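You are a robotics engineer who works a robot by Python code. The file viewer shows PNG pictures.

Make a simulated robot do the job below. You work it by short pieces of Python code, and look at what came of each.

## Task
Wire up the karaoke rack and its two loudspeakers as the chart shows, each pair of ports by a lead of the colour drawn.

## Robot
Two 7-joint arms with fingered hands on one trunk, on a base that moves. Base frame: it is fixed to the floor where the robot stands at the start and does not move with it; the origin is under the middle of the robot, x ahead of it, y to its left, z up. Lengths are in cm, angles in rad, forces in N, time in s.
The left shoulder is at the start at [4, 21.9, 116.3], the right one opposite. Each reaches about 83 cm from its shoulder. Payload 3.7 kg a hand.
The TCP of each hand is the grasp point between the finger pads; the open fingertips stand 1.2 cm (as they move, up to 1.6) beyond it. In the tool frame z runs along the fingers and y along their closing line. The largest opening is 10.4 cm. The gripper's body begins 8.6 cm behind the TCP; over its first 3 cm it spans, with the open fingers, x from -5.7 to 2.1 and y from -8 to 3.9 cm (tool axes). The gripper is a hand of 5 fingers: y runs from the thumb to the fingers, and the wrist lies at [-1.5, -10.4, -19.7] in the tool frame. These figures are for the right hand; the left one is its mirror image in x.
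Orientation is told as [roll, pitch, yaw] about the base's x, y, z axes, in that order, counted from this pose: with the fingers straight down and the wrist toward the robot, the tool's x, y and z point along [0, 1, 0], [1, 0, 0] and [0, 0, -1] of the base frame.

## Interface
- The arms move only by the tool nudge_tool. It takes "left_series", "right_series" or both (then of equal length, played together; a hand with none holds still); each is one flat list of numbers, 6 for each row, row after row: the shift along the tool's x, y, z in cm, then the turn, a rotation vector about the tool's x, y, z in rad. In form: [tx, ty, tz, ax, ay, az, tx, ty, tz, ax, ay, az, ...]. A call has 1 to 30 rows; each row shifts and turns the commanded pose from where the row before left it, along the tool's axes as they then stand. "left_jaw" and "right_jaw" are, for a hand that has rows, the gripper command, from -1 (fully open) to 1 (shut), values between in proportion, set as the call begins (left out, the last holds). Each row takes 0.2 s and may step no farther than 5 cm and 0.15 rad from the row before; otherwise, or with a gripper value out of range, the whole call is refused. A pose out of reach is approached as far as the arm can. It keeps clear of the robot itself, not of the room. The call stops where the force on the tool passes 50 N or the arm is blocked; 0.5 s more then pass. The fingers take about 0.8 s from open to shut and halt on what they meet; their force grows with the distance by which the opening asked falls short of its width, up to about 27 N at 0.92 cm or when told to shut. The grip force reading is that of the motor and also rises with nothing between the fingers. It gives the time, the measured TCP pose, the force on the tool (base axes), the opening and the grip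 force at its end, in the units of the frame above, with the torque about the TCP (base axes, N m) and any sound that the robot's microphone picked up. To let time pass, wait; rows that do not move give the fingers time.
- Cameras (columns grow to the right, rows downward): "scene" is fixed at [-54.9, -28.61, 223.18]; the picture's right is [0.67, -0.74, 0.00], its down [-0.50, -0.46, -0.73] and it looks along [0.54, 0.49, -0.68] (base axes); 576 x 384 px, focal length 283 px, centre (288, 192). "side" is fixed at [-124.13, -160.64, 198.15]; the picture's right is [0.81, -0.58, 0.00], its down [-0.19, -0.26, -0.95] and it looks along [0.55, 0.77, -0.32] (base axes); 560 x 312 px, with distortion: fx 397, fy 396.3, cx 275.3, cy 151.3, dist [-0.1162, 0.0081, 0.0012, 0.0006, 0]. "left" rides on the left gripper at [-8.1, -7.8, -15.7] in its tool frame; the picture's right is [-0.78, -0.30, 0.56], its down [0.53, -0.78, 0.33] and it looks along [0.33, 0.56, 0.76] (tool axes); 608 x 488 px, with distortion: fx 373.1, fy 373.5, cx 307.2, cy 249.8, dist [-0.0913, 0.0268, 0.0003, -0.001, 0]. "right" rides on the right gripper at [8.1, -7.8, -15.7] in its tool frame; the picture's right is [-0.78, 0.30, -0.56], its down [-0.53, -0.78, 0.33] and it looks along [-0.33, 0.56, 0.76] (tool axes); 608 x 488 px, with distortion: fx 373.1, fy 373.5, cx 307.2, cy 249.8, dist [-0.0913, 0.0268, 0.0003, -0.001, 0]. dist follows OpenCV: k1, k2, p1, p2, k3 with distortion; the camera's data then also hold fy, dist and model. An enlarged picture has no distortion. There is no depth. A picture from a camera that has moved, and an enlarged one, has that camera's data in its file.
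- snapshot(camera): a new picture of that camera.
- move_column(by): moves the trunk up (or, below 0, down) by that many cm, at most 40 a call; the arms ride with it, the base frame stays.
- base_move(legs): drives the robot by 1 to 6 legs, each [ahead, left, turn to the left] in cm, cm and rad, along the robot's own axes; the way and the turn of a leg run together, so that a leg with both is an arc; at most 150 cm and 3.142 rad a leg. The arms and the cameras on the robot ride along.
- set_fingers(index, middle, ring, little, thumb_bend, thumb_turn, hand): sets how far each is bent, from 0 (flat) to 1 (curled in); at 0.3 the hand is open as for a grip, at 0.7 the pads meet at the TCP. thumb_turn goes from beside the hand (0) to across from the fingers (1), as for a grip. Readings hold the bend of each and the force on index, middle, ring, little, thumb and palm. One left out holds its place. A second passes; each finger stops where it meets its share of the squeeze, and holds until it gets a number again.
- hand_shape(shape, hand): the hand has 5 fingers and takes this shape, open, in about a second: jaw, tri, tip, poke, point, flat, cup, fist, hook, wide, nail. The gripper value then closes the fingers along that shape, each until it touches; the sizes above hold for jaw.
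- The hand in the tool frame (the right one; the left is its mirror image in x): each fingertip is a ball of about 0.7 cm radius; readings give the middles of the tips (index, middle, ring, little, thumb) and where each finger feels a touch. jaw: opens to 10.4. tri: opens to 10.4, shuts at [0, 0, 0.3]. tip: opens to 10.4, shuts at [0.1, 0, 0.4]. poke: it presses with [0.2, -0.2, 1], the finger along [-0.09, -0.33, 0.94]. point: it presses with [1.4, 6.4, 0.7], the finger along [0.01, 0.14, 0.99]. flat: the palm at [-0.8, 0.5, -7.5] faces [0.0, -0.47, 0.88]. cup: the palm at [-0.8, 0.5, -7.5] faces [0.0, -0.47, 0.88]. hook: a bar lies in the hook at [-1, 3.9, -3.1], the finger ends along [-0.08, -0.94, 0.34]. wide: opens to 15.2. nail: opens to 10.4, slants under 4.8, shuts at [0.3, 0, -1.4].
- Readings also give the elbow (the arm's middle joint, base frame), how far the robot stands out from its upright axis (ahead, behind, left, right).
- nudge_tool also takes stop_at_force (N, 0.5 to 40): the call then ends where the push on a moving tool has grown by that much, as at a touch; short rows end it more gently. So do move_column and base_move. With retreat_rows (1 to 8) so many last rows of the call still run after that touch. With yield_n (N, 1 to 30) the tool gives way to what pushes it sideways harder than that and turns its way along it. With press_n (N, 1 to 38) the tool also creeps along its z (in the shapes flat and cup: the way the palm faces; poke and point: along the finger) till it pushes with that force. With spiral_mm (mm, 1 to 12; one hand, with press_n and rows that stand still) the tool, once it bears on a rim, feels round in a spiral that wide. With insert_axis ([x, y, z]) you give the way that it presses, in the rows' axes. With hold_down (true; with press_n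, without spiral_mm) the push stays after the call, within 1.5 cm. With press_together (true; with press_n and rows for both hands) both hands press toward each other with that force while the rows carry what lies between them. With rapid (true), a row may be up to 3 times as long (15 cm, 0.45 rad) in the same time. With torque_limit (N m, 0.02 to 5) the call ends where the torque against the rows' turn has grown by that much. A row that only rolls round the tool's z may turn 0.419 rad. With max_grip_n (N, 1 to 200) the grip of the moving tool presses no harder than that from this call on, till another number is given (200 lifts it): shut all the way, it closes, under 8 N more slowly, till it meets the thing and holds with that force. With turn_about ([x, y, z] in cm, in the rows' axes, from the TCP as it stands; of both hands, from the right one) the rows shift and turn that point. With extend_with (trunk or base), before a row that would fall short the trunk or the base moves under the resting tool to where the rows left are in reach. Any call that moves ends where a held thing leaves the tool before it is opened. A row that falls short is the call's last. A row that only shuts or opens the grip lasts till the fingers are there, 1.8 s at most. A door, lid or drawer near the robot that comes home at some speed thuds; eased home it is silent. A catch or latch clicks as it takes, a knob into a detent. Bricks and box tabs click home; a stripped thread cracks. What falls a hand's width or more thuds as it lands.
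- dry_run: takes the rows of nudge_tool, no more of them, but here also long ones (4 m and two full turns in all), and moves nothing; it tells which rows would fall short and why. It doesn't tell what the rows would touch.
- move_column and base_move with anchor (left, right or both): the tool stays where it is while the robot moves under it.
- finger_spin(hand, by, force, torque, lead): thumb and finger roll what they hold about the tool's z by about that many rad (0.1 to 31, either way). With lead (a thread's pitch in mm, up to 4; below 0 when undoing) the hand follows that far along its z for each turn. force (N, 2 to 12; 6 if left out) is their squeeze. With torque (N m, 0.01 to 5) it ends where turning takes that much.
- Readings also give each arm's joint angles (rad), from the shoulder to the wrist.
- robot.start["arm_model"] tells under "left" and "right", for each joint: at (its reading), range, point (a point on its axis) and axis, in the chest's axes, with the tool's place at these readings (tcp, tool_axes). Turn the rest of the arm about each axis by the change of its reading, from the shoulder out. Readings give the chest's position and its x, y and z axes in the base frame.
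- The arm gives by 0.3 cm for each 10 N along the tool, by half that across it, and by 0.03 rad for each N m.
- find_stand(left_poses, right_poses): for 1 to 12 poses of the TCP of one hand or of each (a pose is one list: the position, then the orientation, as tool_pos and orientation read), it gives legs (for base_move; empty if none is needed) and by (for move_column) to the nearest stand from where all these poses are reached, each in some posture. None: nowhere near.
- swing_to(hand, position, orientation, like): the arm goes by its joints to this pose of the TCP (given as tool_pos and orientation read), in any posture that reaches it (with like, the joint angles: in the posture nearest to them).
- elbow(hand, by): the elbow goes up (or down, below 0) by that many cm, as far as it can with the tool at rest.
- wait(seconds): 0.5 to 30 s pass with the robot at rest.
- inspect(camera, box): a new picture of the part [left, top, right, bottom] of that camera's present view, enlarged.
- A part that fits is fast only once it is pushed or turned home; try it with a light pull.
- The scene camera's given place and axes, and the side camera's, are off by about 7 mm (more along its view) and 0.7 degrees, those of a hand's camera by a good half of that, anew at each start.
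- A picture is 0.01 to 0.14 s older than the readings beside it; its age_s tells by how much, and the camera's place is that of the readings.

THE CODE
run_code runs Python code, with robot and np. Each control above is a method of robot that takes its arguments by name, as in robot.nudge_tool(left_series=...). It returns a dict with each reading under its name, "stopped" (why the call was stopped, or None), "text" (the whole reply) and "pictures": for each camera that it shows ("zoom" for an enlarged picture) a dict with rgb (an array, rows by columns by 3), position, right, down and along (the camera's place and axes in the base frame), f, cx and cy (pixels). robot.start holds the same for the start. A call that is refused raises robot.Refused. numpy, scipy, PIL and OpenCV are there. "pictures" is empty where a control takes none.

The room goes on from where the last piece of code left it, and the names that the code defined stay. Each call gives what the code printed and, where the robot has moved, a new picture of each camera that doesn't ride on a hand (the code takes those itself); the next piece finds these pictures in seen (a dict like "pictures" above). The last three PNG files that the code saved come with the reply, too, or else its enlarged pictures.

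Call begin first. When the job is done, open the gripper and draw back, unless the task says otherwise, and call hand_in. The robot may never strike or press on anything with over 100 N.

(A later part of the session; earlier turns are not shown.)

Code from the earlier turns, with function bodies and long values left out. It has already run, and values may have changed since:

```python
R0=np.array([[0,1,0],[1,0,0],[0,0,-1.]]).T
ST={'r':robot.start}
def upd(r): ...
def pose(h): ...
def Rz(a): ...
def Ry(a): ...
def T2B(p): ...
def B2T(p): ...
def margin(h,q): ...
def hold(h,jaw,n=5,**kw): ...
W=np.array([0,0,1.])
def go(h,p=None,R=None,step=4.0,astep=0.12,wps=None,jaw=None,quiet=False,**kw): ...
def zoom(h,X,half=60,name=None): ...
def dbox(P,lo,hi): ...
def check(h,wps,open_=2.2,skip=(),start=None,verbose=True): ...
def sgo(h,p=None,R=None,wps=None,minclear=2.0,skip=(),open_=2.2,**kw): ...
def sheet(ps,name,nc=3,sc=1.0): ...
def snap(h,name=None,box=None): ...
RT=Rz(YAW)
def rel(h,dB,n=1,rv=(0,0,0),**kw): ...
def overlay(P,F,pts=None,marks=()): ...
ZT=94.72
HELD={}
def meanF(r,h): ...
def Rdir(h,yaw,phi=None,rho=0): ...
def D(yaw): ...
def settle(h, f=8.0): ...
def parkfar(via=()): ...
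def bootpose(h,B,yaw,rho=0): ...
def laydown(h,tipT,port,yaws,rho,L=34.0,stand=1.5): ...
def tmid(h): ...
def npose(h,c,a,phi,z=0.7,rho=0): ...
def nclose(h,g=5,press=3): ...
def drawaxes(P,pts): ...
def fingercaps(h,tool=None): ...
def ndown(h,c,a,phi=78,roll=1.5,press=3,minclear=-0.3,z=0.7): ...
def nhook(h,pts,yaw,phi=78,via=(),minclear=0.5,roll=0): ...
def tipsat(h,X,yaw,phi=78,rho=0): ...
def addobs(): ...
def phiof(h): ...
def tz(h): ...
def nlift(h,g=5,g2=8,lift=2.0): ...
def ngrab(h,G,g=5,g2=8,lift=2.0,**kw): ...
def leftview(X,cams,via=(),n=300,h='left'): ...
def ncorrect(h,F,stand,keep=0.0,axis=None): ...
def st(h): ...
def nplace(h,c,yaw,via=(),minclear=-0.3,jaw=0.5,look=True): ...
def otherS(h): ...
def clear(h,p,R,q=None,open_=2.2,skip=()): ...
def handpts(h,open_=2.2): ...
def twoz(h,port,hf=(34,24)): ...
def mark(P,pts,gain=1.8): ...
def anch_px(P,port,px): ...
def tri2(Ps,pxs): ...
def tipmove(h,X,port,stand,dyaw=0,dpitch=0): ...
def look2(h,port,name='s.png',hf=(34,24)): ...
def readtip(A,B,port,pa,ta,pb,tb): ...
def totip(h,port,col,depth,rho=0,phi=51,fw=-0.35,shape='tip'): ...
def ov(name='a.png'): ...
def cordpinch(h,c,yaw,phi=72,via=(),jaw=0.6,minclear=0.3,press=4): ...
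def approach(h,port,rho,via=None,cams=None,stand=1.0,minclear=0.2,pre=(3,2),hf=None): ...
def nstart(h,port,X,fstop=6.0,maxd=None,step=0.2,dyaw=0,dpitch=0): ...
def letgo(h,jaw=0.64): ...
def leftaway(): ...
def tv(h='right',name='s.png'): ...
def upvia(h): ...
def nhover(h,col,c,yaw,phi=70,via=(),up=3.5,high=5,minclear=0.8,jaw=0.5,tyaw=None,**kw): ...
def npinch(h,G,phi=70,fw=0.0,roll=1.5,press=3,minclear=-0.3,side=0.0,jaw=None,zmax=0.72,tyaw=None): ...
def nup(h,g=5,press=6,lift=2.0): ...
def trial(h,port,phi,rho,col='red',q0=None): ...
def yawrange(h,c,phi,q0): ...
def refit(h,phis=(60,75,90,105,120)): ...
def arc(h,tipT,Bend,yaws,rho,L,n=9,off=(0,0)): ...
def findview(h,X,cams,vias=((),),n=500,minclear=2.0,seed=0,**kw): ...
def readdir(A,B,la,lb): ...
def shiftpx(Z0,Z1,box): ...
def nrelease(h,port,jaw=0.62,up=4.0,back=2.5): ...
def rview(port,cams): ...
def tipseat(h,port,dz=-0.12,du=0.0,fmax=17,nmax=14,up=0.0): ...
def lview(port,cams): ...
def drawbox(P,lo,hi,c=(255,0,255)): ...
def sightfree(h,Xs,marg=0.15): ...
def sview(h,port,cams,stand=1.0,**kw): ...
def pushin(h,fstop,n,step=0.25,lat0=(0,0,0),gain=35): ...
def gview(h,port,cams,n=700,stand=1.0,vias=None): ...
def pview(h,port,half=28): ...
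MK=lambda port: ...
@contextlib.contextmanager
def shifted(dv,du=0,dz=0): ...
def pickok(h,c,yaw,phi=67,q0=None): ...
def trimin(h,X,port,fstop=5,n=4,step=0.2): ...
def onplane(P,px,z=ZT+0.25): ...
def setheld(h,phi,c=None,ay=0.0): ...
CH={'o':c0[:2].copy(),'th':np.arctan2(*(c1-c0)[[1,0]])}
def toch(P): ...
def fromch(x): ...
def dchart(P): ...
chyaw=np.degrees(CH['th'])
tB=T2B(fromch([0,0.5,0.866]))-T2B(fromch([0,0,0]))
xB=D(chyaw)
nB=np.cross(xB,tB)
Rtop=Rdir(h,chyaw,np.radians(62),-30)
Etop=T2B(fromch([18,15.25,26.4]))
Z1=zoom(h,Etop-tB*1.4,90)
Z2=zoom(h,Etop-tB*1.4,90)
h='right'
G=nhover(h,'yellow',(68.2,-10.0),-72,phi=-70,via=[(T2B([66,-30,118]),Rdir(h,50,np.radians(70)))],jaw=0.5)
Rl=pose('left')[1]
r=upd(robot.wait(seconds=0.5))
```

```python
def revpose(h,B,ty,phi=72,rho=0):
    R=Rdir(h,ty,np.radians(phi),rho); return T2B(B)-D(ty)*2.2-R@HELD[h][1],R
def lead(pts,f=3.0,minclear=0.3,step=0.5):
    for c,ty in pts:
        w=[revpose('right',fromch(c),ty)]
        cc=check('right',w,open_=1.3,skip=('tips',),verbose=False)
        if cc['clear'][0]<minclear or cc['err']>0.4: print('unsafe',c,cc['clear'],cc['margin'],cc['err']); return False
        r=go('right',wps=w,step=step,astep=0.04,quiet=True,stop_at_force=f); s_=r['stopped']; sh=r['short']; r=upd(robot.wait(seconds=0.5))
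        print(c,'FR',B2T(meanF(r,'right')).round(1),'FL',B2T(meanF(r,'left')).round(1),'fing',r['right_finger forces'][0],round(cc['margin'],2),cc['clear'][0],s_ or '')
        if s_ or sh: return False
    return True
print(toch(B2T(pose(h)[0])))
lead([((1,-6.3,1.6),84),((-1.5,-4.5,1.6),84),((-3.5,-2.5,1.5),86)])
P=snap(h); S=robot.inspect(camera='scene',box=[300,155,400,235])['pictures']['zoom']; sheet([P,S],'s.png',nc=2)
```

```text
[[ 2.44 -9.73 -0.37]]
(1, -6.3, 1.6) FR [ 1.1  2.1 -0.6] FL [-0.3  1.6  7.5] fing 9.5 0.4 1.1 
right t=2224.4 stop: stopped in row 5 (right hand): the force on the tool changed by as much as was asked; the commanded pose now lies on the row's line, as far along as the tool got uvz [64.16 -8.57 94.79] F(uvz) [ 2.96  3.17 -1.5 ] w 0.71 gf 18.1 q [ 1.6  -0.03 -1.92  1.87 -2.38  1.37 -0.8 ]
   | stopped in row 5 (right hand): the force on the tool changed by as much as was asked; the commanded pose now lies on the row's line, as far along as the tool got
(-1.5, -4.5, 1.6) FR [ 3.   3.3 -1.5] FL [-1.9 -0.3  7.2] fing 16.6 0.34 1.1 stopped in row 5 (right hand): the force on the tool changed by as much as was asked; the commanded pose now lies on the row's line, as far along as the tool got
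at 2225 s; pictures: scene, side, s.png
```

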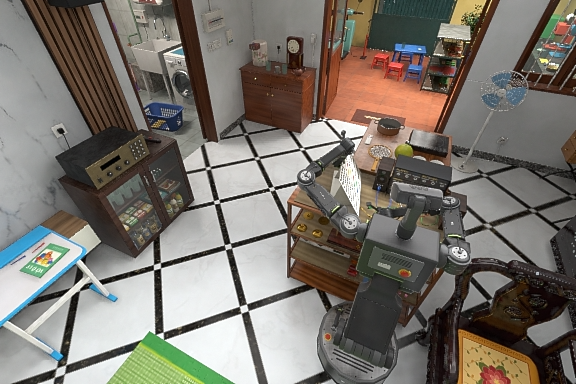

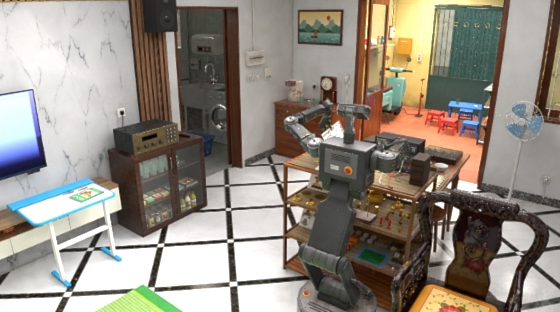

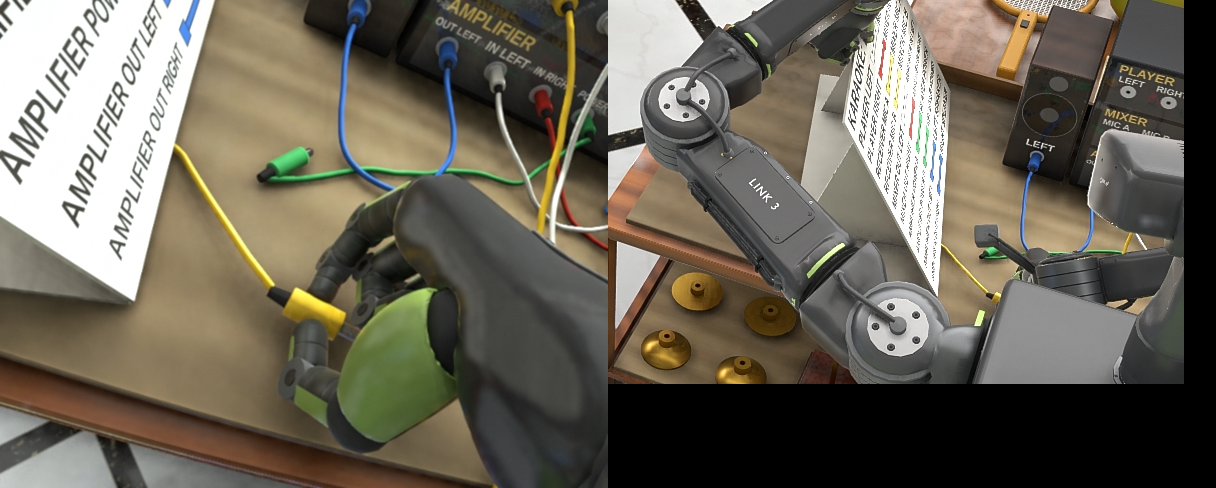

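```python
print(toch(onplane(P,(176,147),ZT+0.5)),toch(onplane(P,(135,302),ZT+0.1)),toch(onplane(P,(272,290),ZT+1.6)))
Pl=snap('left'); Zj=zoom('right',T2B(fromch([10,0,0.4])),40); Zr=zoom('left',T2B(fromch([11,17,0.5])),70)
sheet([Zj,Pl,Zr],'s.png',nc=3)
```

```text
[[8.97 0.37 0.5 ]] [[-0.35  0.8   0.1 ]] [[ 0.28 -5.21  1.6 ]]
at 2225 s; pictures: s.png
```

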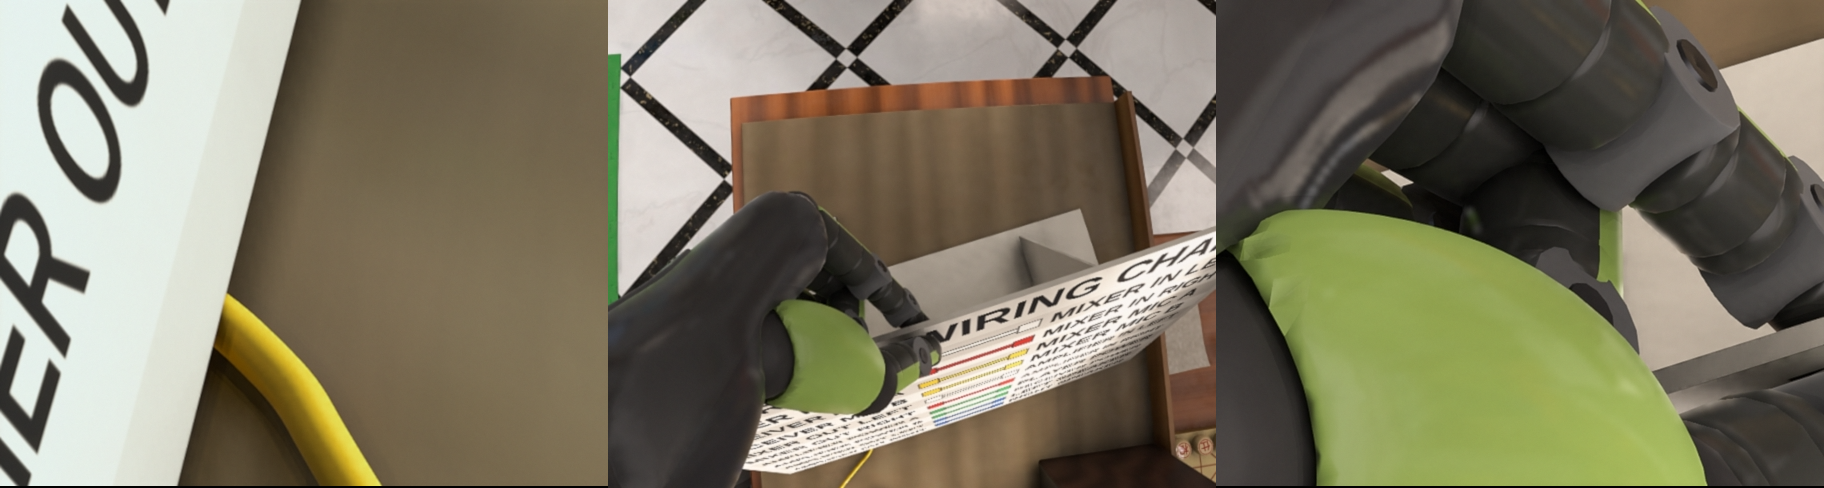

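```python
r=rel('right',D(45)*0.35); r=upd(robot.wait(seconds=0.5)); print(B2T(meanF(r,'right')))
r=rel('right',D(45)*0.3); r=upd(robot.wait(seconds=0.5)); print(B2T(meanF(r,'right')))
r=rel('right',D(45)*0.3); r=upd(robot.wait(seconds=0.5)); print(B2T(meanF(r,'right')))
h='left'; r=rel(h,W*0.15); r=upd(robot.wait(seconds=0.5)); print(B2T(meanF(r,'left')),B2T(meanF(r,'right')))
r=hold(h,0.3,n=4,max_grip_n=200); r=rel(h,tB*6,4); upd(robot.wait(seconds=0.5))
sgo(h,Etop+tB*7+D(90+chyaw)*6-xB*14,Rtop,quiet=True,minclear=1.5); upd(robot.wait(seconds=0.5))
Pl=snap('left'); Zr=zoom('left',T2B(fromch([11,18,0.5])),45); sheet([Pl,Zr],'s.png',nc=2)
```

```text
[ 1.66  1.34 -0.66]
[ 0.38  0.05 -0.08]
[-0.38 -0.39 -0.04]
[-0.33 -0.33  5.15] [-0.41 -0.14 -0.15]
Traceback (most recent call last):
  File "code330", line 6, in <module>
    sgo(h,Etop+tB*7+D(90+chyaw)*6-xB*14,Rtop,quiet=True,minclear=1.5); upd(robot.wait(seconds=0.5))
    ~~~^^^^^^^^^^^^^^^^^^^^^^^^^^^^^^^^^^^^^^^^^^^^^^^^^^^^^^^^^^^^^^
  File "code32", line 50, in sgo
    if c['clear'][0]<minclear or c['err']>0.5: raise RuntimeError('unsafe path %s %s margin %.2f err %.2f q %s'%(h,c['clear'],c['margin'],c['err'],c['end'][2]))
                                               ^^^^^^^^^^^^^^^^^^^^^^^^^^^^^^^^^^^^^^^^^^^^^^^^^^^^^^^^^^^^^^^^^^^^^^^^^^^^^^^^^^^^^^^^^^^^^^^^^^^^^^^^^^^^^^^^^
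RuntimeError: unsafe path left (4.3, 'chart', 'tip', 1) margin 0.02 err 4.25 q [ 2.4   1.44 -1.59  1.86 -1.62  1.99 -0.77]
at 2235 s; pictures: scene, side
```

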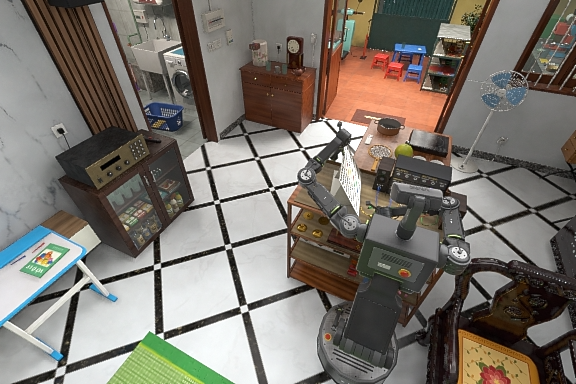

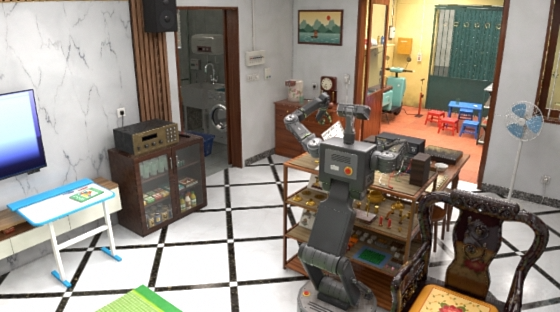

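```python
Rr_=Rdir(h,-20,np.radians(60),-20)
w=[(Etop+tB*7+D(90+chyaw)*6-xB*4,Rr_),(T2B([62,32,128]),RT@Rz(0.2)@Ry(-0.4)@R0)]
check(h,w); sgo(h,wps=w,quiet=True); upd(robot.wait(seconds=0.5))
Xr=T2B(fromch([10.5,17,0.5]))
ok=findview('left',Xr,[fromch([6,34,20]),fromch([14,36,20]),fromch([2,32,20]),fromch([10,36,22])],vias=((),[(T2B([58,36,122]),None)]),n=900,minclear=2.5)
Pl=snap('left'); Zr=zoom('left',Xr,70); Zj=zoom('left',T2B(fromch([10,2,0.5])),45); sheet([Pl,Zr,Zj],'s.png',nc=3)
```

```text
check left clear (4.9, 'chart', 'tip', 1) margin 0.10 err 0.00 q [ 1.74  1.78 -1.01  1.84 -1.66  1.26 -2.9 ]
  candidates 24
  cam [ 63.85  35.3  119.91] tcp [ 60.01  31.1  101.79]
at 2242 s; pictures: scene, side, s.png
```

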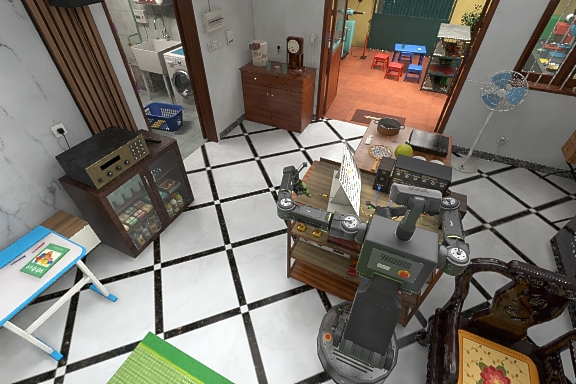

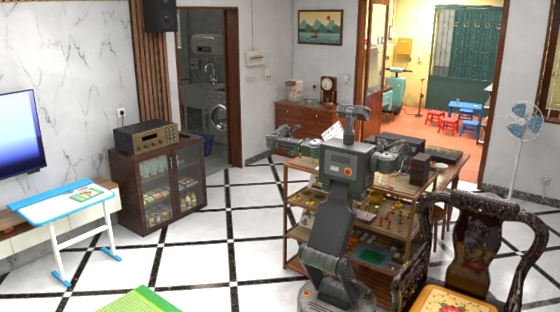

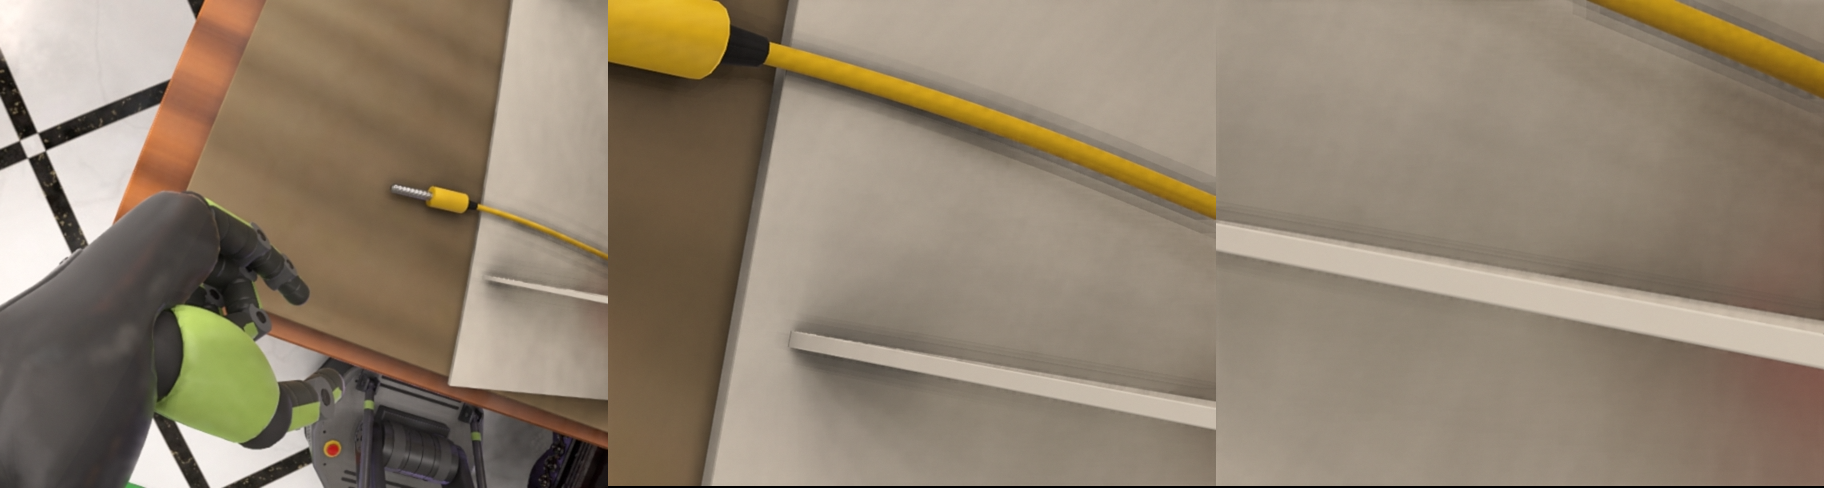

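```python
h='left'; c0=onplane(Pl,(448,200),ZT+0.7); c1=onplane(Pl,(393,189),ZT+0.7); yw=np.degrees(np.arctan2(*(c1-c0)[[1,0]])); print(c0,yw,toch(c0))
upd(robot.hand_shape(shape='nail',hand=h)); hold(h,0.5,n=4,max_grip_n=200)
for ty in (-76,-65,-55):
  for phi in (55,62):
    pg,Rg=npose(h,T2B(c0),D(ty),phi); ph=pg+W*3.5-D(ty)*0.9-Rg[:,1]*1.15
    print(ty,phi,end=' '); check(h,[(ph+W*3+D(100)*4,Rg),(ph,Rg),(pg,Rg),(pg+W*0.6+D(-76)*3.5,Rg)],open_=2.1,skip=('tips','table'))
```

```text
[70.87 23.85 95.42] 102.39058104671649 [[13.51 22.69  0.7 ]]
-76 55 check left clear (3.0, 'chart', 'hand', 10) margin 0.02 err 5.16 q [ 1.    1.5  -1.35  1.64 -1.12  0.44 -2.94]
-76 62 check left clear (2.7, 'chart', 'cam', 50) margin 0.02 err 1.54 q [ 1.1   1.5  -1.42  1.7  -1.45  0.49 -2.68]
-65 55 check left clear (2.3, 'chart', 'hand', 10) margin 0.21 err 0.00 q [ 1.1   1.54 -1.48  1.77 -1.69  0.35 -2.25]
-65 62 check left clear (1.6, 'chart', 'cam', 50) margin 0.39 err 0.00 q [ 1.09  1.52 -1.42  1.81 -1.92  0.49 -2.09]
-55 55 check left clear (1.7, 'chart', 'hand', 10) margin 0.53 err 0.00 q [ 1.03  1.55 -1.42  1.87 -2.25  0.42 -1.59]
-55 62 check left clear (0.8, 'chart', 'cam', 50) margin 0.55 err 0.00 q [ 1.06  1.52 -1.39  1.89 -2.25  0.59 -1.64]
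at 2246 s; pictures: scene, side
```

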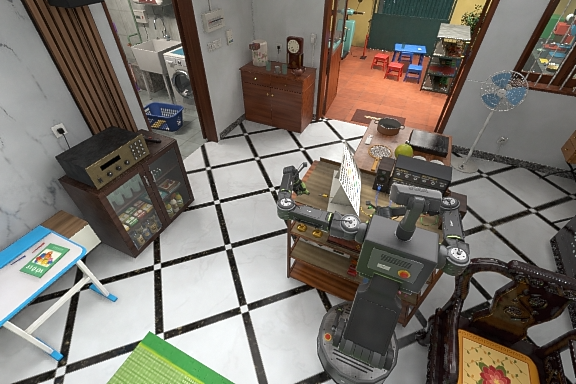

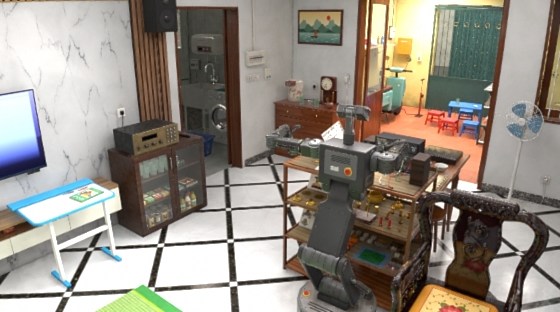

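```python
def dchart(P):
    n=np.array([0,-0.866,0.5]);t=np.array([0,0.5,0.866]);Q=toch(P)
    L=np.stack([Q[:,0],Q@t,Q@n],1); d=dbox(L,[0,0,-0.6],[43,30.5,0.1])
    rear=(Q[:,1]-19.3)*0.953+Q[:,2]*0.303
    for x0 in (8.3,34.2):
        d=np.minimum(d,np.maximum(np.maximum(dbox(Q,[x0,0,0],[x0+0.5,19.3,21]),L[:,2]),rear))
    return d
G=nhover(h,'yellow',c0[:2],102.4,phi=-58,via=[(T2B(fromch([10,32,10])),Rdir(h,-64,np.radians(58)))],high=0,jaw=0.5,tyaw=115)
print(toch(B2T(G['c']))); sheet([overlay(G['Z'],G),snap(h)],'s.png',nc=2)
```

```text
yellow c [70.7  23.89 95.41] yaw 99.4 pitch -4.2 r 0.700 L 2.600 [(0.5, 101)]
[[13.35 22.77  0.69]]
at 2249 s; pictures: scene, side, s.png
```

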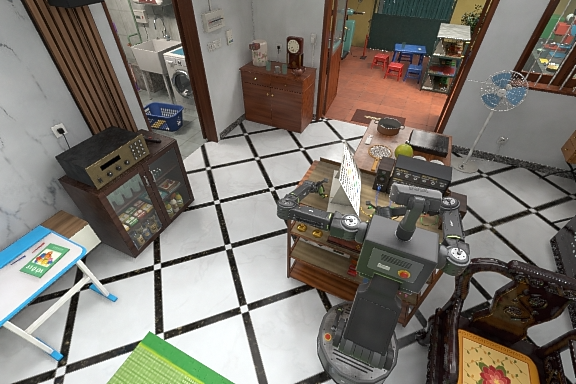

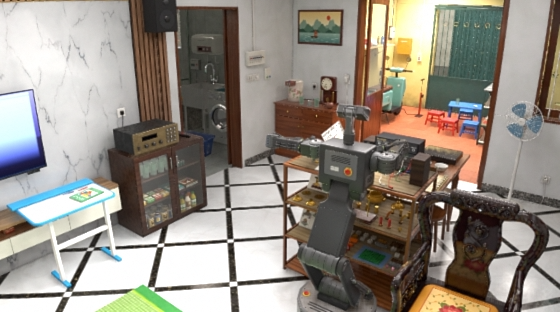

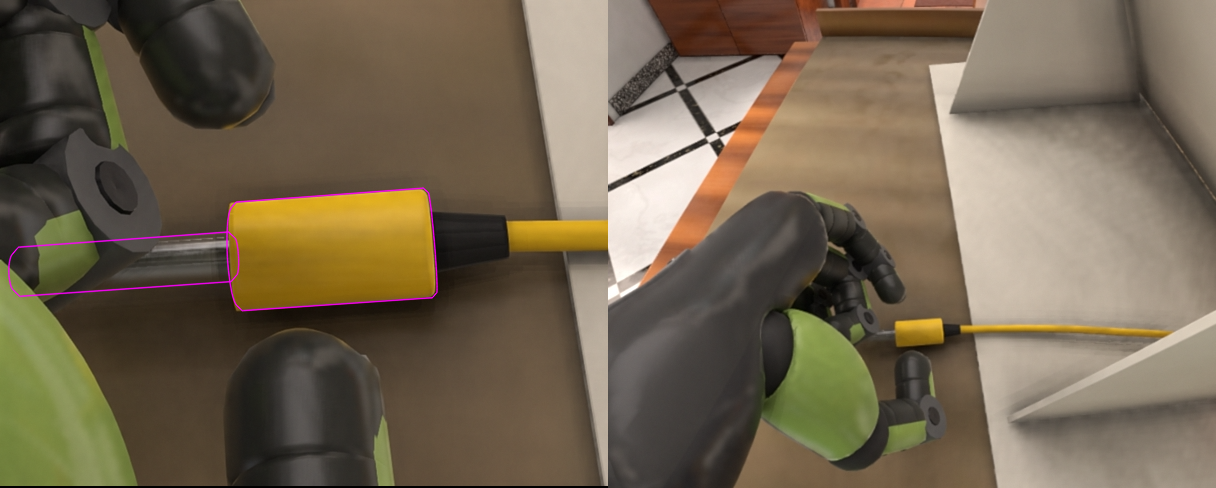

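```python
h='left'; print(toch(onplane(G['Z'],(560,300),ZT+0.35)),toch(onplane(G['Z'],(535,60),ZT+0.35)))
r=hold(h,1,n=4,max_grip_n=14); upd(robot.wait(seconds=0.5))
for x,y,ty,phi in ((18.5,18.6,-65,55),(19,18.6,-68,52),(20,18.6,-66,55)):
    pg,Rg=npose(h,T2B(fromch([x,y,0])),D(ty),phi,z=0.9)
    print(end=' '); check(h,[(pg+W*2.5+D(100)*2,Rg),(pg+W*1.2,Rg),(pg,Rg)],open_=0.8,skip=('tips','table'))
```

```text
[[12.45 19.91  0.35]] [[15.96 19.63  0.35]]
 check left clear (3.3, 'chart', 'hand', 14) margin 0.47 err 0.00 q [ 1.14  1.39 -1.47  1.56 -1.55  0.39 -2.4 ]
 check left clear (3.9, 'chart', 'hand', 11) margin 0.18 err 0.00 q [ 0.97  1.36 -1.27  1.48 -1.28  0.42 -2.71]
 check left clear (3.7, 'chart', 'cam', 50) margin 0.37 err 0.00 q [ 1.11  1.34 -1.41  1.48 -1.46  0.43 -2.52]
at 2252 s; pictures: scene, side
```

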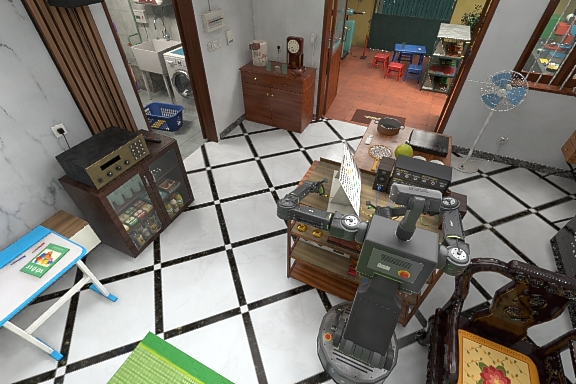

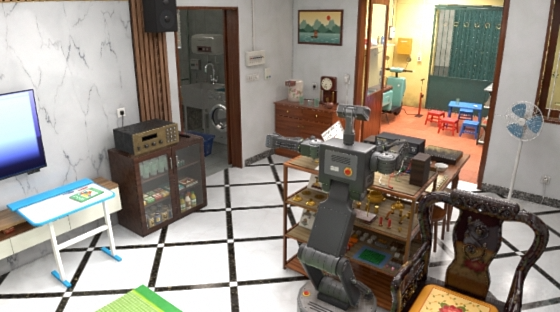

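```python
pg,Rg=npose(h,T2B(fromch([19,18.0,0])),D(-65),57,z=0.9)
sgo(h,wps=[(pg+W*2.5+D(100)*2,Rg),(pg+W*1.0,Rg)],open_=0.8,skip=('tips','table'),minclear=1.5,quiet=True)
r=rel(h,-W*1.6,6,stop_at_force=3); tz(h)
r=hold(h,1,n=6,max_grip_n=14,press_n=15,insert_axis=[float(x) for x in Rg.T@(-W)],hold_down=True); r=upd(robot.wait(seconds=0.5)); tz(h); st(h)
Z0=zoom(h,T2B(fromch([12.5,19,0.5])),90); P0=snap(h)
r=hold('right',1,n=2,max_grip_n=24); r=upd(robot.wait(seconds=0.5)); st('right')
sheet([P0,Z0,snap('right')],'s.png',nc=3)
```

```text
tips z-ZT [0.91 0.81] F [ 0.5  0.6 -0.3] [0.0, 0.0, 0.1, 0.0, 0.1, 0.0] None
  tips z-ZT [0.87 0.92] F [-4.3  1.1 15.4] [0.1, 0.0, 0.1, 0.0, 37.1, 0.0] [None, None, None, None, [-0.26, -0.56, -1.01]]
   0.1 37.1 [-0.44, 0.36, -1.52] [-0.35, -0.69, -1.64] F [-4.3  1.1 15.4] gf 14.2 w 0.01 [0.77, 1.0, 1.0, 1.0, 0.5, 1.0]
   10.2 10.5 [0.33, 1.06, -1.29] [0.31, -1.35, -1.58] F [ 0.1 -0.3  0.2] gf 11.3 w 0.7 [0.74, 1.0, 1.0, 1.0, 0.5, 1.0]
at 2259 s; pictures: scene, side, s.png
```

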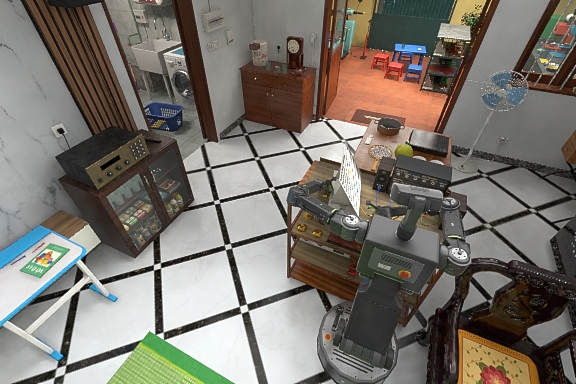

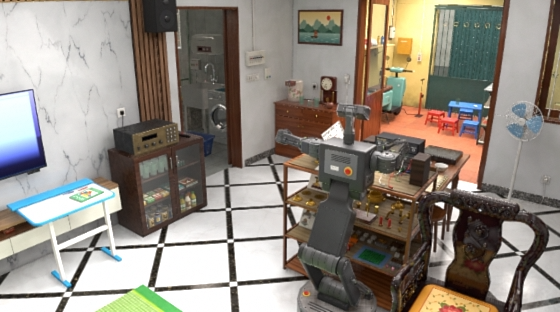

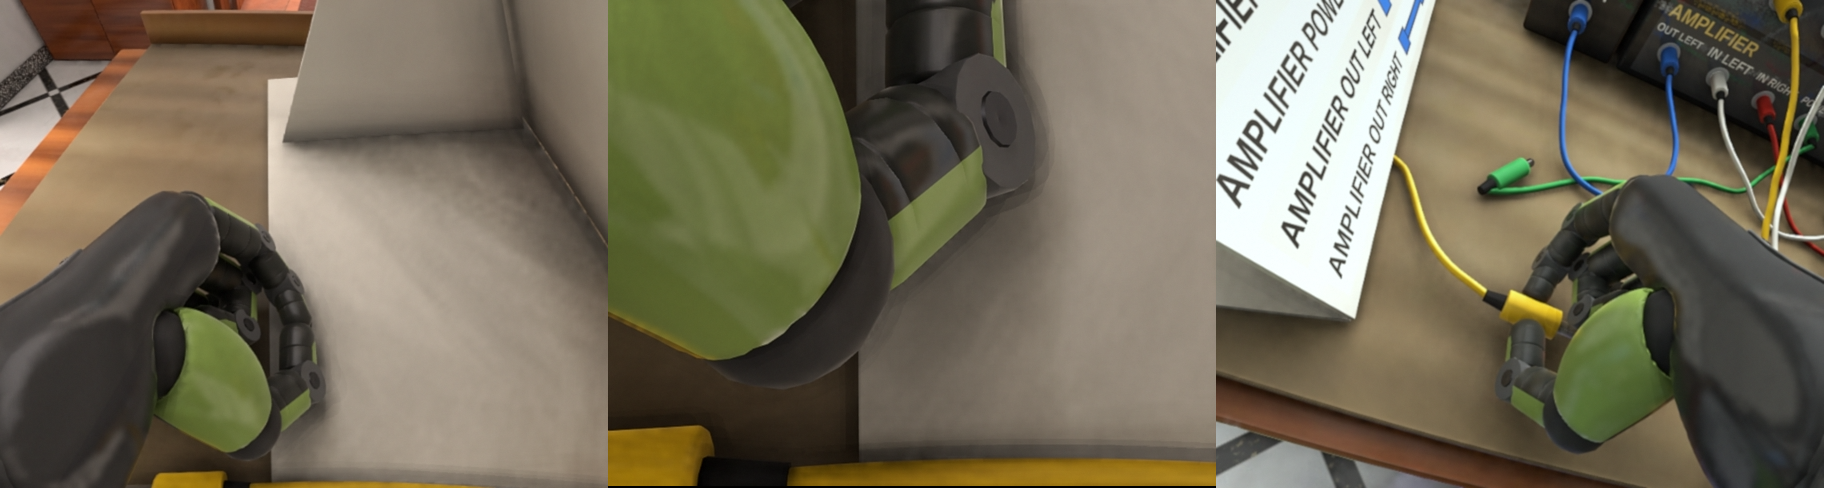

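```python
def bootnow():
    p,R=pose('right'); return toch(B2T(p+R@(HELD['right'][1]-HELD['right'][2]*2.2)))[0]
def pullsteps(dch,n,fmax=10.5,step=0.3,show=False):
    dB=T2B(fromch(dch))-T2B(fromch([0,0,0])); dB=dB/np.linalg.norm(dB)*step; ims=[]
    for k in range(n):
        r=rel('right',dB); r=upd(robot.wait(seconds=0.5)); F=meanF(r,'right'); Fl=meanF(r,'left')
        print(bootnow().round(1),'|F| %.1f'%np.linalg.norm(F),B2T(F).round(1),'FL',B2T(Fl).round(1),'fing',r['right_finger forces'][0],r['right_finger forces'][4],r['right_gripper_width'],[l for l in r['text'].split('\n') if 'heard' in l])
        if np.linalg.norm(F)>fmax or r['right_finger forces'][0]<3: break
    return r
print(bootnow())
lead([((0.3,-4,1.4),86),((-0.6,-2.2,1.3),88)],f=4)
pullsteps([-1,0,0],10)
Z1=zoom('left',T2B(fromch([12.5,19,0.5])),90); sheet([Z1,snap('right'),zoom('right',T2B(fromch([8,0,0.4])),50)],'s.png',nc=3)
```

```text
[ 0.68 -4.94  1.74]
(0.3, -4, 1.4) FR [-0.2 -0.4  0.6] FL [-2.4  2.3 14.8] fing 10.3 0.34 0.9 
(-0.6, -2.2, 1.3) FR [ 0.6  0.4 -0. ] FL [-1.5  0.9 15.7] fing 8.9 0.31 0.8 
[-0.9 -2.3  1.2] |F| 0.9 [ 0.6  0.1 -0.7] FL [-1.6  0.2 14.7] fing 9.1 8.6 0.7 []
[-1.3 -2.3  1.2] |F| 1.9 [ 1.6  0.9 -0.5] FL [-1.9  0.5 15.9] fing 20.4 19.6 0.65 []
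[-1.5 -2.3  1.3] |F| 1.9 [ 1.5  1.1 -0.2] FL [-1.9 -0.4 14.5] fing 20.6 19.5 0.68 []
[-1.8 -2.4  1.2] |F| 3.4 [ 2.6  2.  -1. ] FL [-2.2 -0.3 14.5] fing 21.6 19.9 0.65 []
[-1.9 -2.4  1.2] |F| 4.5 [ 3.9  2.2 -0.7] FL [-2.5 -0.5 14.5] fing 22.7 19.4 0.61 []
[-2.2 -2.1  1.2] |F| 6.8 [ 5.9  3.4 -0.8] FL [-3.2 -0.9 14.5] fing 24.0 19.3 0.59 []
[-2.4 -2.4  1.2] |F| 6.5 [ 5.6  3.2 -0.7] FL [-3.8 -2.  14.7] fing 25.1 20.0 0.63 []
[-2.8 -2.4  1.2] |F| 5.4 [ 4.6  2.8 -0.6] FL [-3.7 -1.7 14.1] fing 24.5 19.8 0.65 []
[-3.2 -2.3  1.3] |F| 6.0 [ 5.3  2.7 -0.7] FL [-4.7 -2.  14.8] fing 24.3 20.2 0.67 []
[-3.5 -2.4  1.3] |F| 6.5 [ 5.2  3.9 -0.6] FL [-5.3 -2.1 15.1] fing 24.1 19.7 0.64 []
at 2274 s; pictures: scene, side, s.png
```

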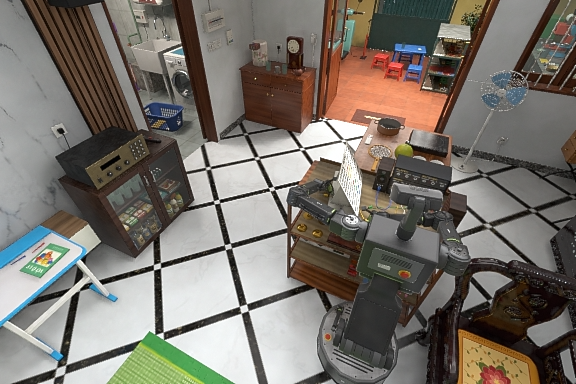

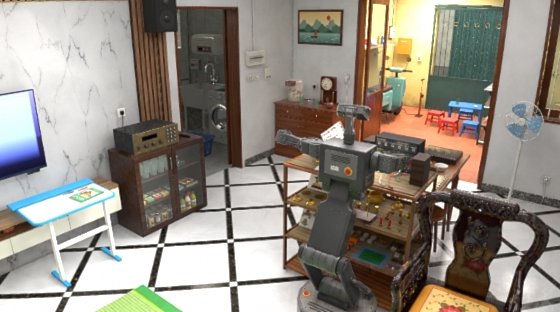

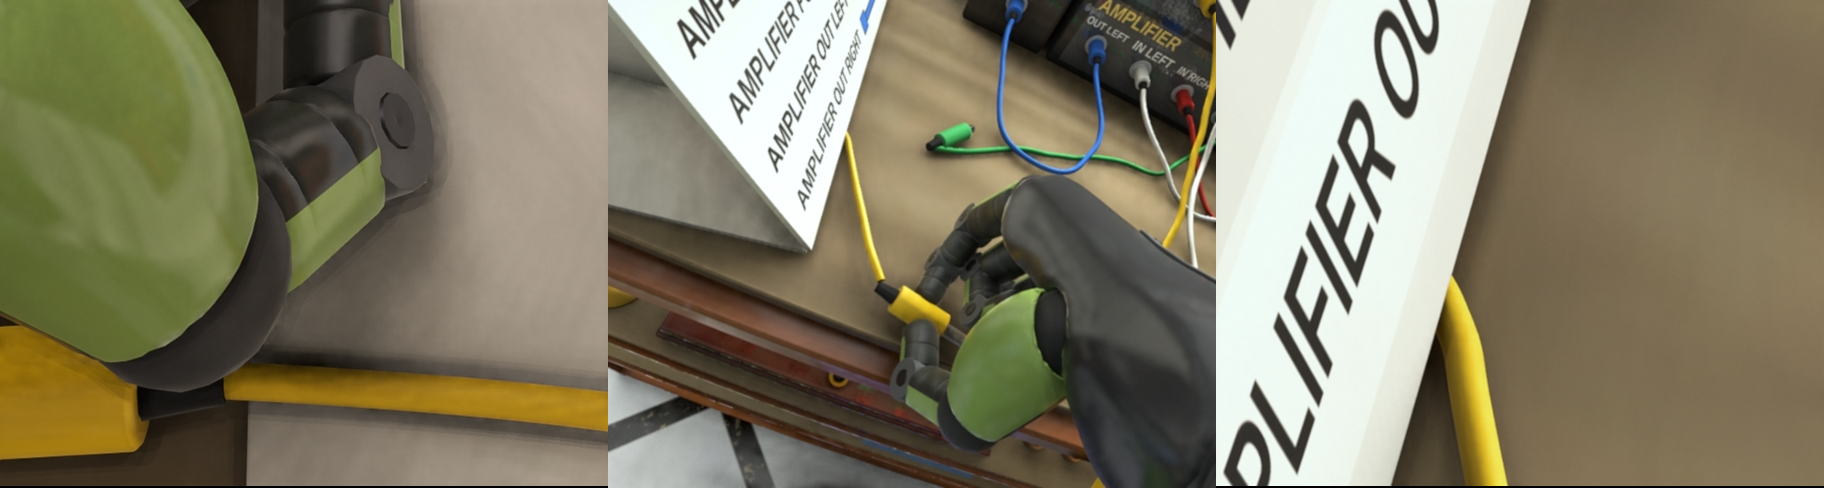

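```python
pullsteps([-1,0.6,0],10,step=0.45)
Z1=zoom('left',T2B(fromch([13.5,19,0.5])),110); P=snap('right'); sheet([Z1,P,zoom('right',T2B(fromch([5,0,0.4])),70)],'s.png',nc=3)
print(clear('right',*pose('right'),np.array(ST['r']['right_joint angles']),1.3,('tips',)),margin('right',np.array(ST['r']['right_joint angles'])))
```

```text
[-3.8 -2.2  1.3] |F| 6.1 [ 5.3  3.  -0.8] FL [-5.  -1.4 15. ] fing 24.6 19.2 0.66 []
[-4.1 -1.9  1.4] |F| 6.1 [ 5.3  3.1 -0.7] FL [-4.7 -1.3 14.9] fing 24.0 19.6 0.66 []
[-4.5 -1.8  1.2] |F| 6.6 [ 5.9  2.9 -0.9] FL [-4.7 -1.5 15.3] fing 24.8 19.5 0.66 []
[-5.  -1.5  1.2] |F| 6.5 [ 5.7  3.  -0.6] FL [-4.6 -1.9 15.5] fing 24.9 19.3 0.66 []
[-5.4 -1.1  1.3] |F| 6.9 [ 6.2  3.  -0.5] FL [-4.9 -1.7 15.7] fing 25.0 19.2 0.66 []
[-5.8 -1.   1.2] |F| 6.7 [ 5.9  3.1 -0.4] FL [-4.7 -0.8 15.1] fing 25.0 19.3 0.66 []
[-6.1 -0.7  1.3] |F| 7.1 [ 6.3  3.2 -0.7] FL [-5.5 -0.9 15.4] fing 24.8 19.3 0.66 []
[-6.6 -0.5  1.1] |F| 6.7 [ 6.1  2.7 -0.8] FL [-5.2 -0.3 15.2] fing 25.0 19.5 0.66 []
[-7.  -0.2  1. ] |F| 7.7 [ 6.8  3.2 -1.5] FL [-5.6 -0.8 15.7] fing 24.3 19.6 0.66 []
[-7.2 -0.1  1.2] |F| 7.1 [ 6.4  2.9 -0.9] FL [-5.1 -0.2 15.6] fing 25.2 19.3 0.67 []
(0.8, 'table', 'hand', 2) 0.27943
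at 2285 s; pictures: scene, side, s.png
```

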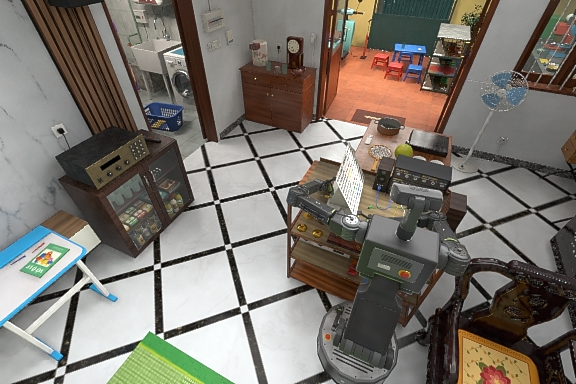

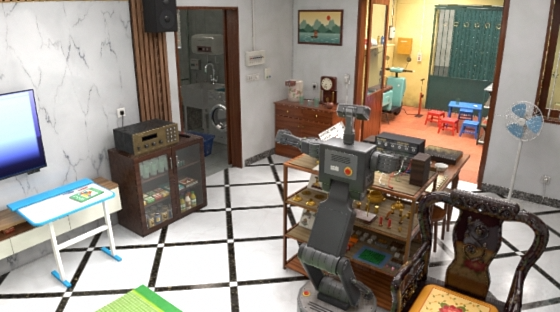

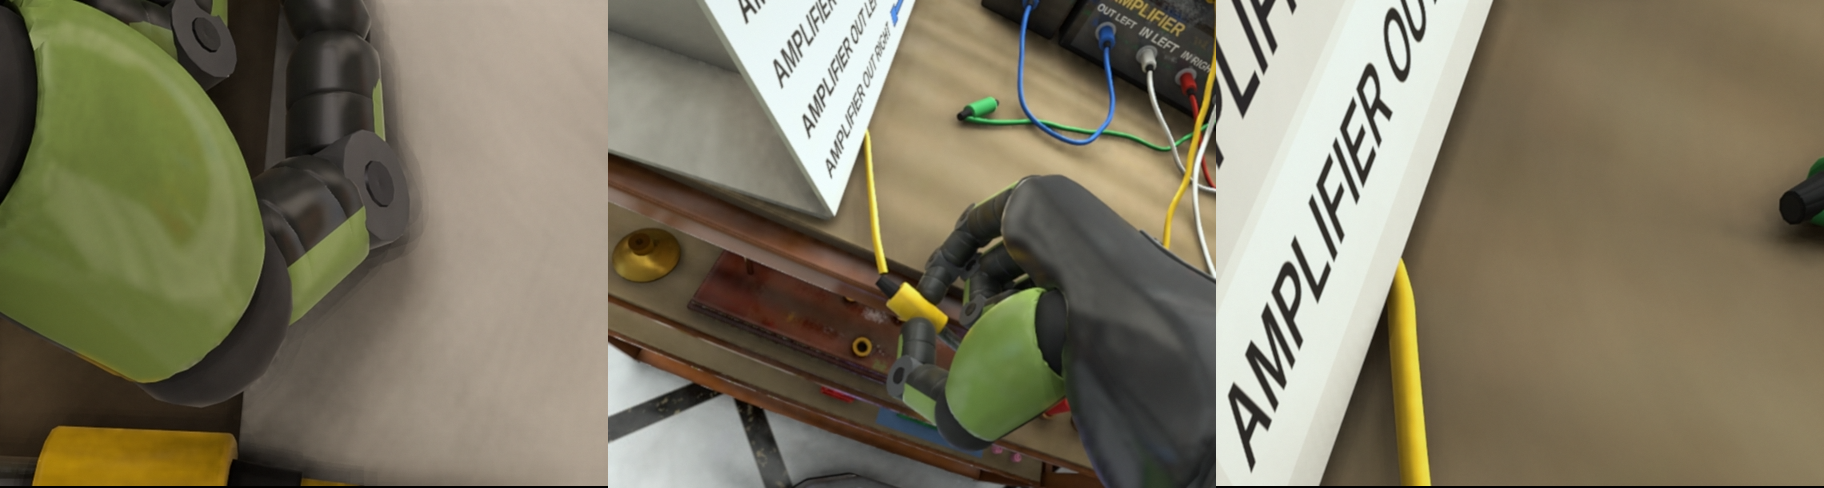

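```python
def chfit(P,pc,pf,z=0.35):
    c0=onplane(P,pc,ZT+z); c1=onplane(P,pf,ZT+z); CH['o']=c0[:2].copy(); CH['th']=np.arctan2(*(c1-c0)[[1,0]]); print('chart',CH['o'].round(1),round(np.degrees(CH['th']),1))
chfit(P,(227,215),(305,5)); print(toch(onplane(P,(259,133),ZT+0.5)),bootnow(),toch(onplane(P,(273,272),ZT+1.2)))
```

```text
chart [59.8  0.6] 6.1
[[ 6.39 -0.13  0.5 ]] [-4.04 -3.29  1.16] [[-2.87 -2.95  1.2 ]]
at 2285 s; pictures: none, as the robot has not moved
```

```python
for k in range(5):
    r=upd(robot.wait(seconds=0.5)); F=meanF(r,'right'); print(B2T(F))
    if F@D(25)<0.8: break
    r=rel('right',D(25)*0.3)
h='left'; r=rel(h,W*3+D(96)*2.5,3); hold(h,0.5,n=4,max_grip_n=200); chyaw=np.degrees(CH['th'])
G=nhover(h,'yellow',fromch([13.2,21.2,0])[:2],chyaw+88,phi=-58,via=[],high=0,jaw=0.5,tyaw=113)
print(toch(B2T(G['c']))); sheet([overlay(G['Z'],G),snap(h)],'s.png',nc=2)
```

```text
[ 6.03  2.17 -0.81]
[ 4.61  2.4  -0.08]
[ 3.68  1.89 -0.3 ]
[ 2.42  0.46 -0.59]
[ 0.94  0.15 -0.01]
yellow c [70.71 22.47 95.43] yaw 98.3 pitch 5.1 r 0.700 L 2.600 [(0.47, 108)]
[[13.2  20.62  0.71]]
at 2296 s; pictures: scene, side, s.png
```

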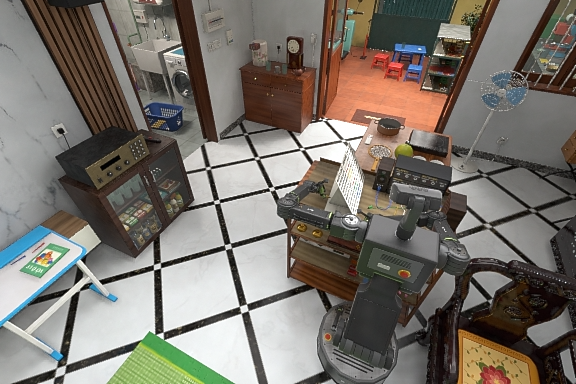

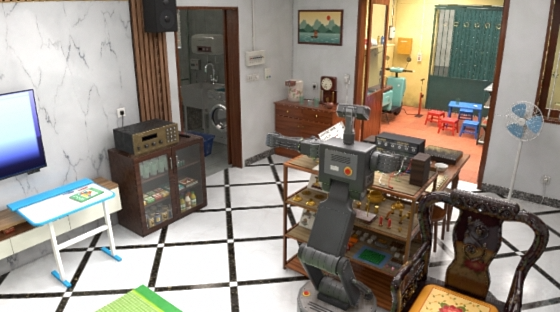

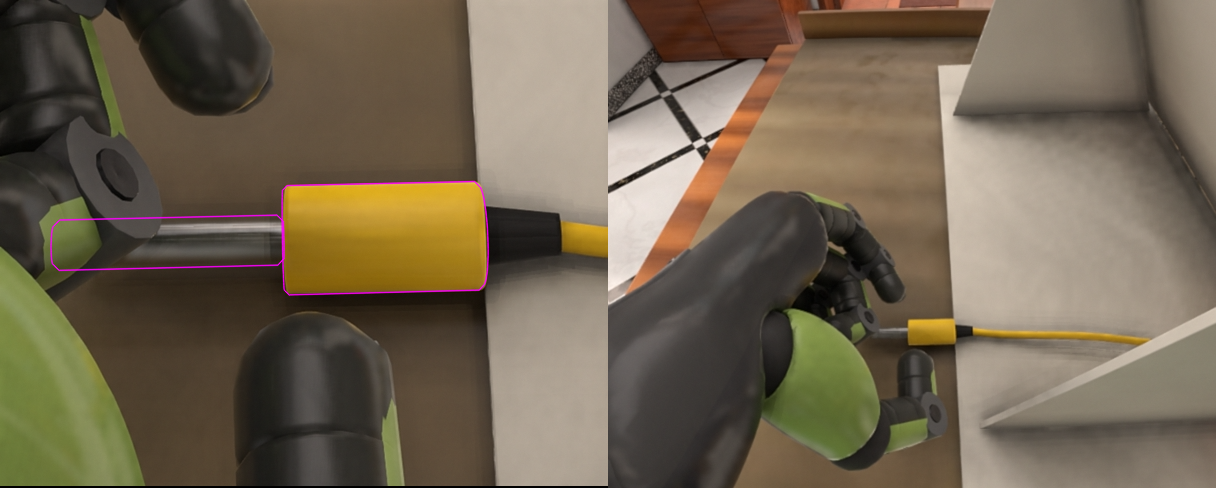

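```python
a,G2=npinch(h,G,phi=-58,fw=0.3,tyaw=112); r=nclose(h,g=10,press=4); r=rel(h,W*1.2,2); upd(robot.wait(seconds=0.5)); st(h)
p,R=pose(h); cB=p+R@HELD[h][1]; print(toch(B2T(cB)))
w=[(p+T2B(fromch(c))-cB,R) for c in ([16,19.6,1.9],[19,18.2,1.9],[21.5,16.6,1.8])]
check(h,w+[(w[-1][0]-W*0.8,R)],open_=2.0,skip=('tips','table'))
sgo(h,wps=w,open_=1.4,skip=('tips','table'),minclear=0.8,step=0.8,quiet=True,stop_at_force=2.5); upd(robot.wait(seconds=0.5)); st(h)
sheet([snap(h)],'s.png',nc=1)
```

```text
tips z-ZT [0.52 0.57] F [0.1 0.4 2.7] [0.0, 0.2, 0.0, 0.0, 2.5, 0.1] [None, None, None, None, [0.19, -2.34, -0.84]]
  closed  [9.0, 0.1, 0.1, 0.0, 12.9, 0.1] 0.99 [0.36 0.58]
   4.7 4.7 [-0.24, 1.14, -1.34] [-0.28, -1.38, -1.57] F [ 0.1 -0.3 -0.1] gf 4.7 w 0.86 [0.74, 0.99, 1.0, 1.0, 0.5, 1.0]
[[13.24 20.37  1.39]]
check left clear (1.7, 'chart', 'hand', 12) margin 0.49 err 0.00 q [ 1.16  1.3  -1.45  1.5  -1.62  0.43 -2.41]
   4.9 5.6 [-0.24, 1.14, -1.34] [-0.27, -1.45, -1.48] F [-0.5 -0.6 -0.4] gf 4.0 w 0.86 [0.74, 0.99, 1.0, 1.0, 0.5, 1.0]
at 2310 s; pictures: scene, side, s.png
```

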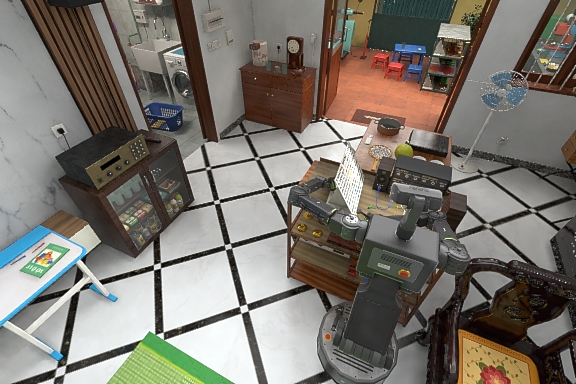

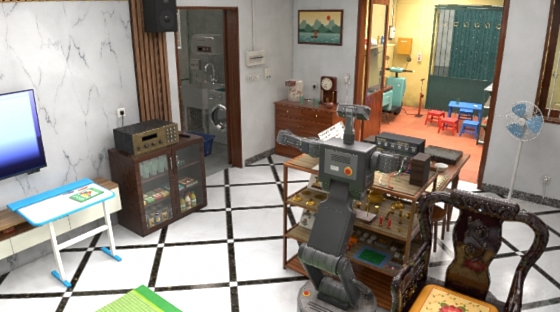

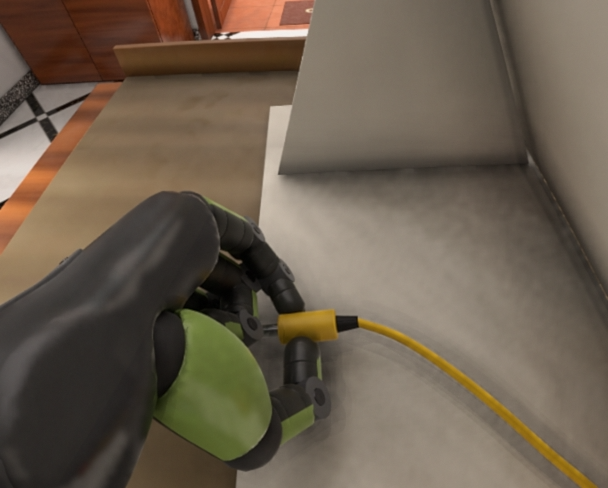

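```python
r=rel(h,D(chyaw-125)*0.6); r=rel(h,-W*1.1,4,stop_at_force=2.0); r=rel(h,W*0.1); r=hold(h,0.5,n=3,max_grip_n=200); r=rel(h,W*2.5+D(96)*2,3); upd(robot.wait(seconds=1.0))
sheet([snap(h)],'s.png',nc=1)
for x,y,ty,phi in ((27,16,-68,55),(26,16,-66,52),(16,16,-65,55),(24,16.5,-68,55)):
    pg,Rg=npose(h,T2B(fromch([x,y,0])),D(ty),phi,z=0.9)
    print(end=' '); check(h,[(pg+W*2.5+D(100)*2,Rg),(pg+W*1.2,Rg),(pg,Rg)],open_=0.8,skip=('tips','table'))
```

```text
check left clear (1.4, 'chart', 'cam', 50) margin 0.28 err 0.00 q [ 1.13  1.11 -1.32  1.22 -1.43  0.53 -2.63]
 check left clear (1.9, 'chart', 'cam', 50) margin 0.33 err 0.00 q [ 1.1   1.15 -1.33  1.29 -1.43  0.47 -2.57]
 check left clear (-0.2, 'chart', 'cam', 50) margin 0.74 err 0.00 q [ 1.17  1.45 -1.54  1.74 -1.85  0.37 -2.08]
 check left clear (1.8, 'chart', 'cam', 50) margin 0.34 err 0.00 q [ 1.13  1.21 -1.38  1.36 -1.46  0.48 -2.57]
at 2316 s; pictures: scene, side, s.png
```

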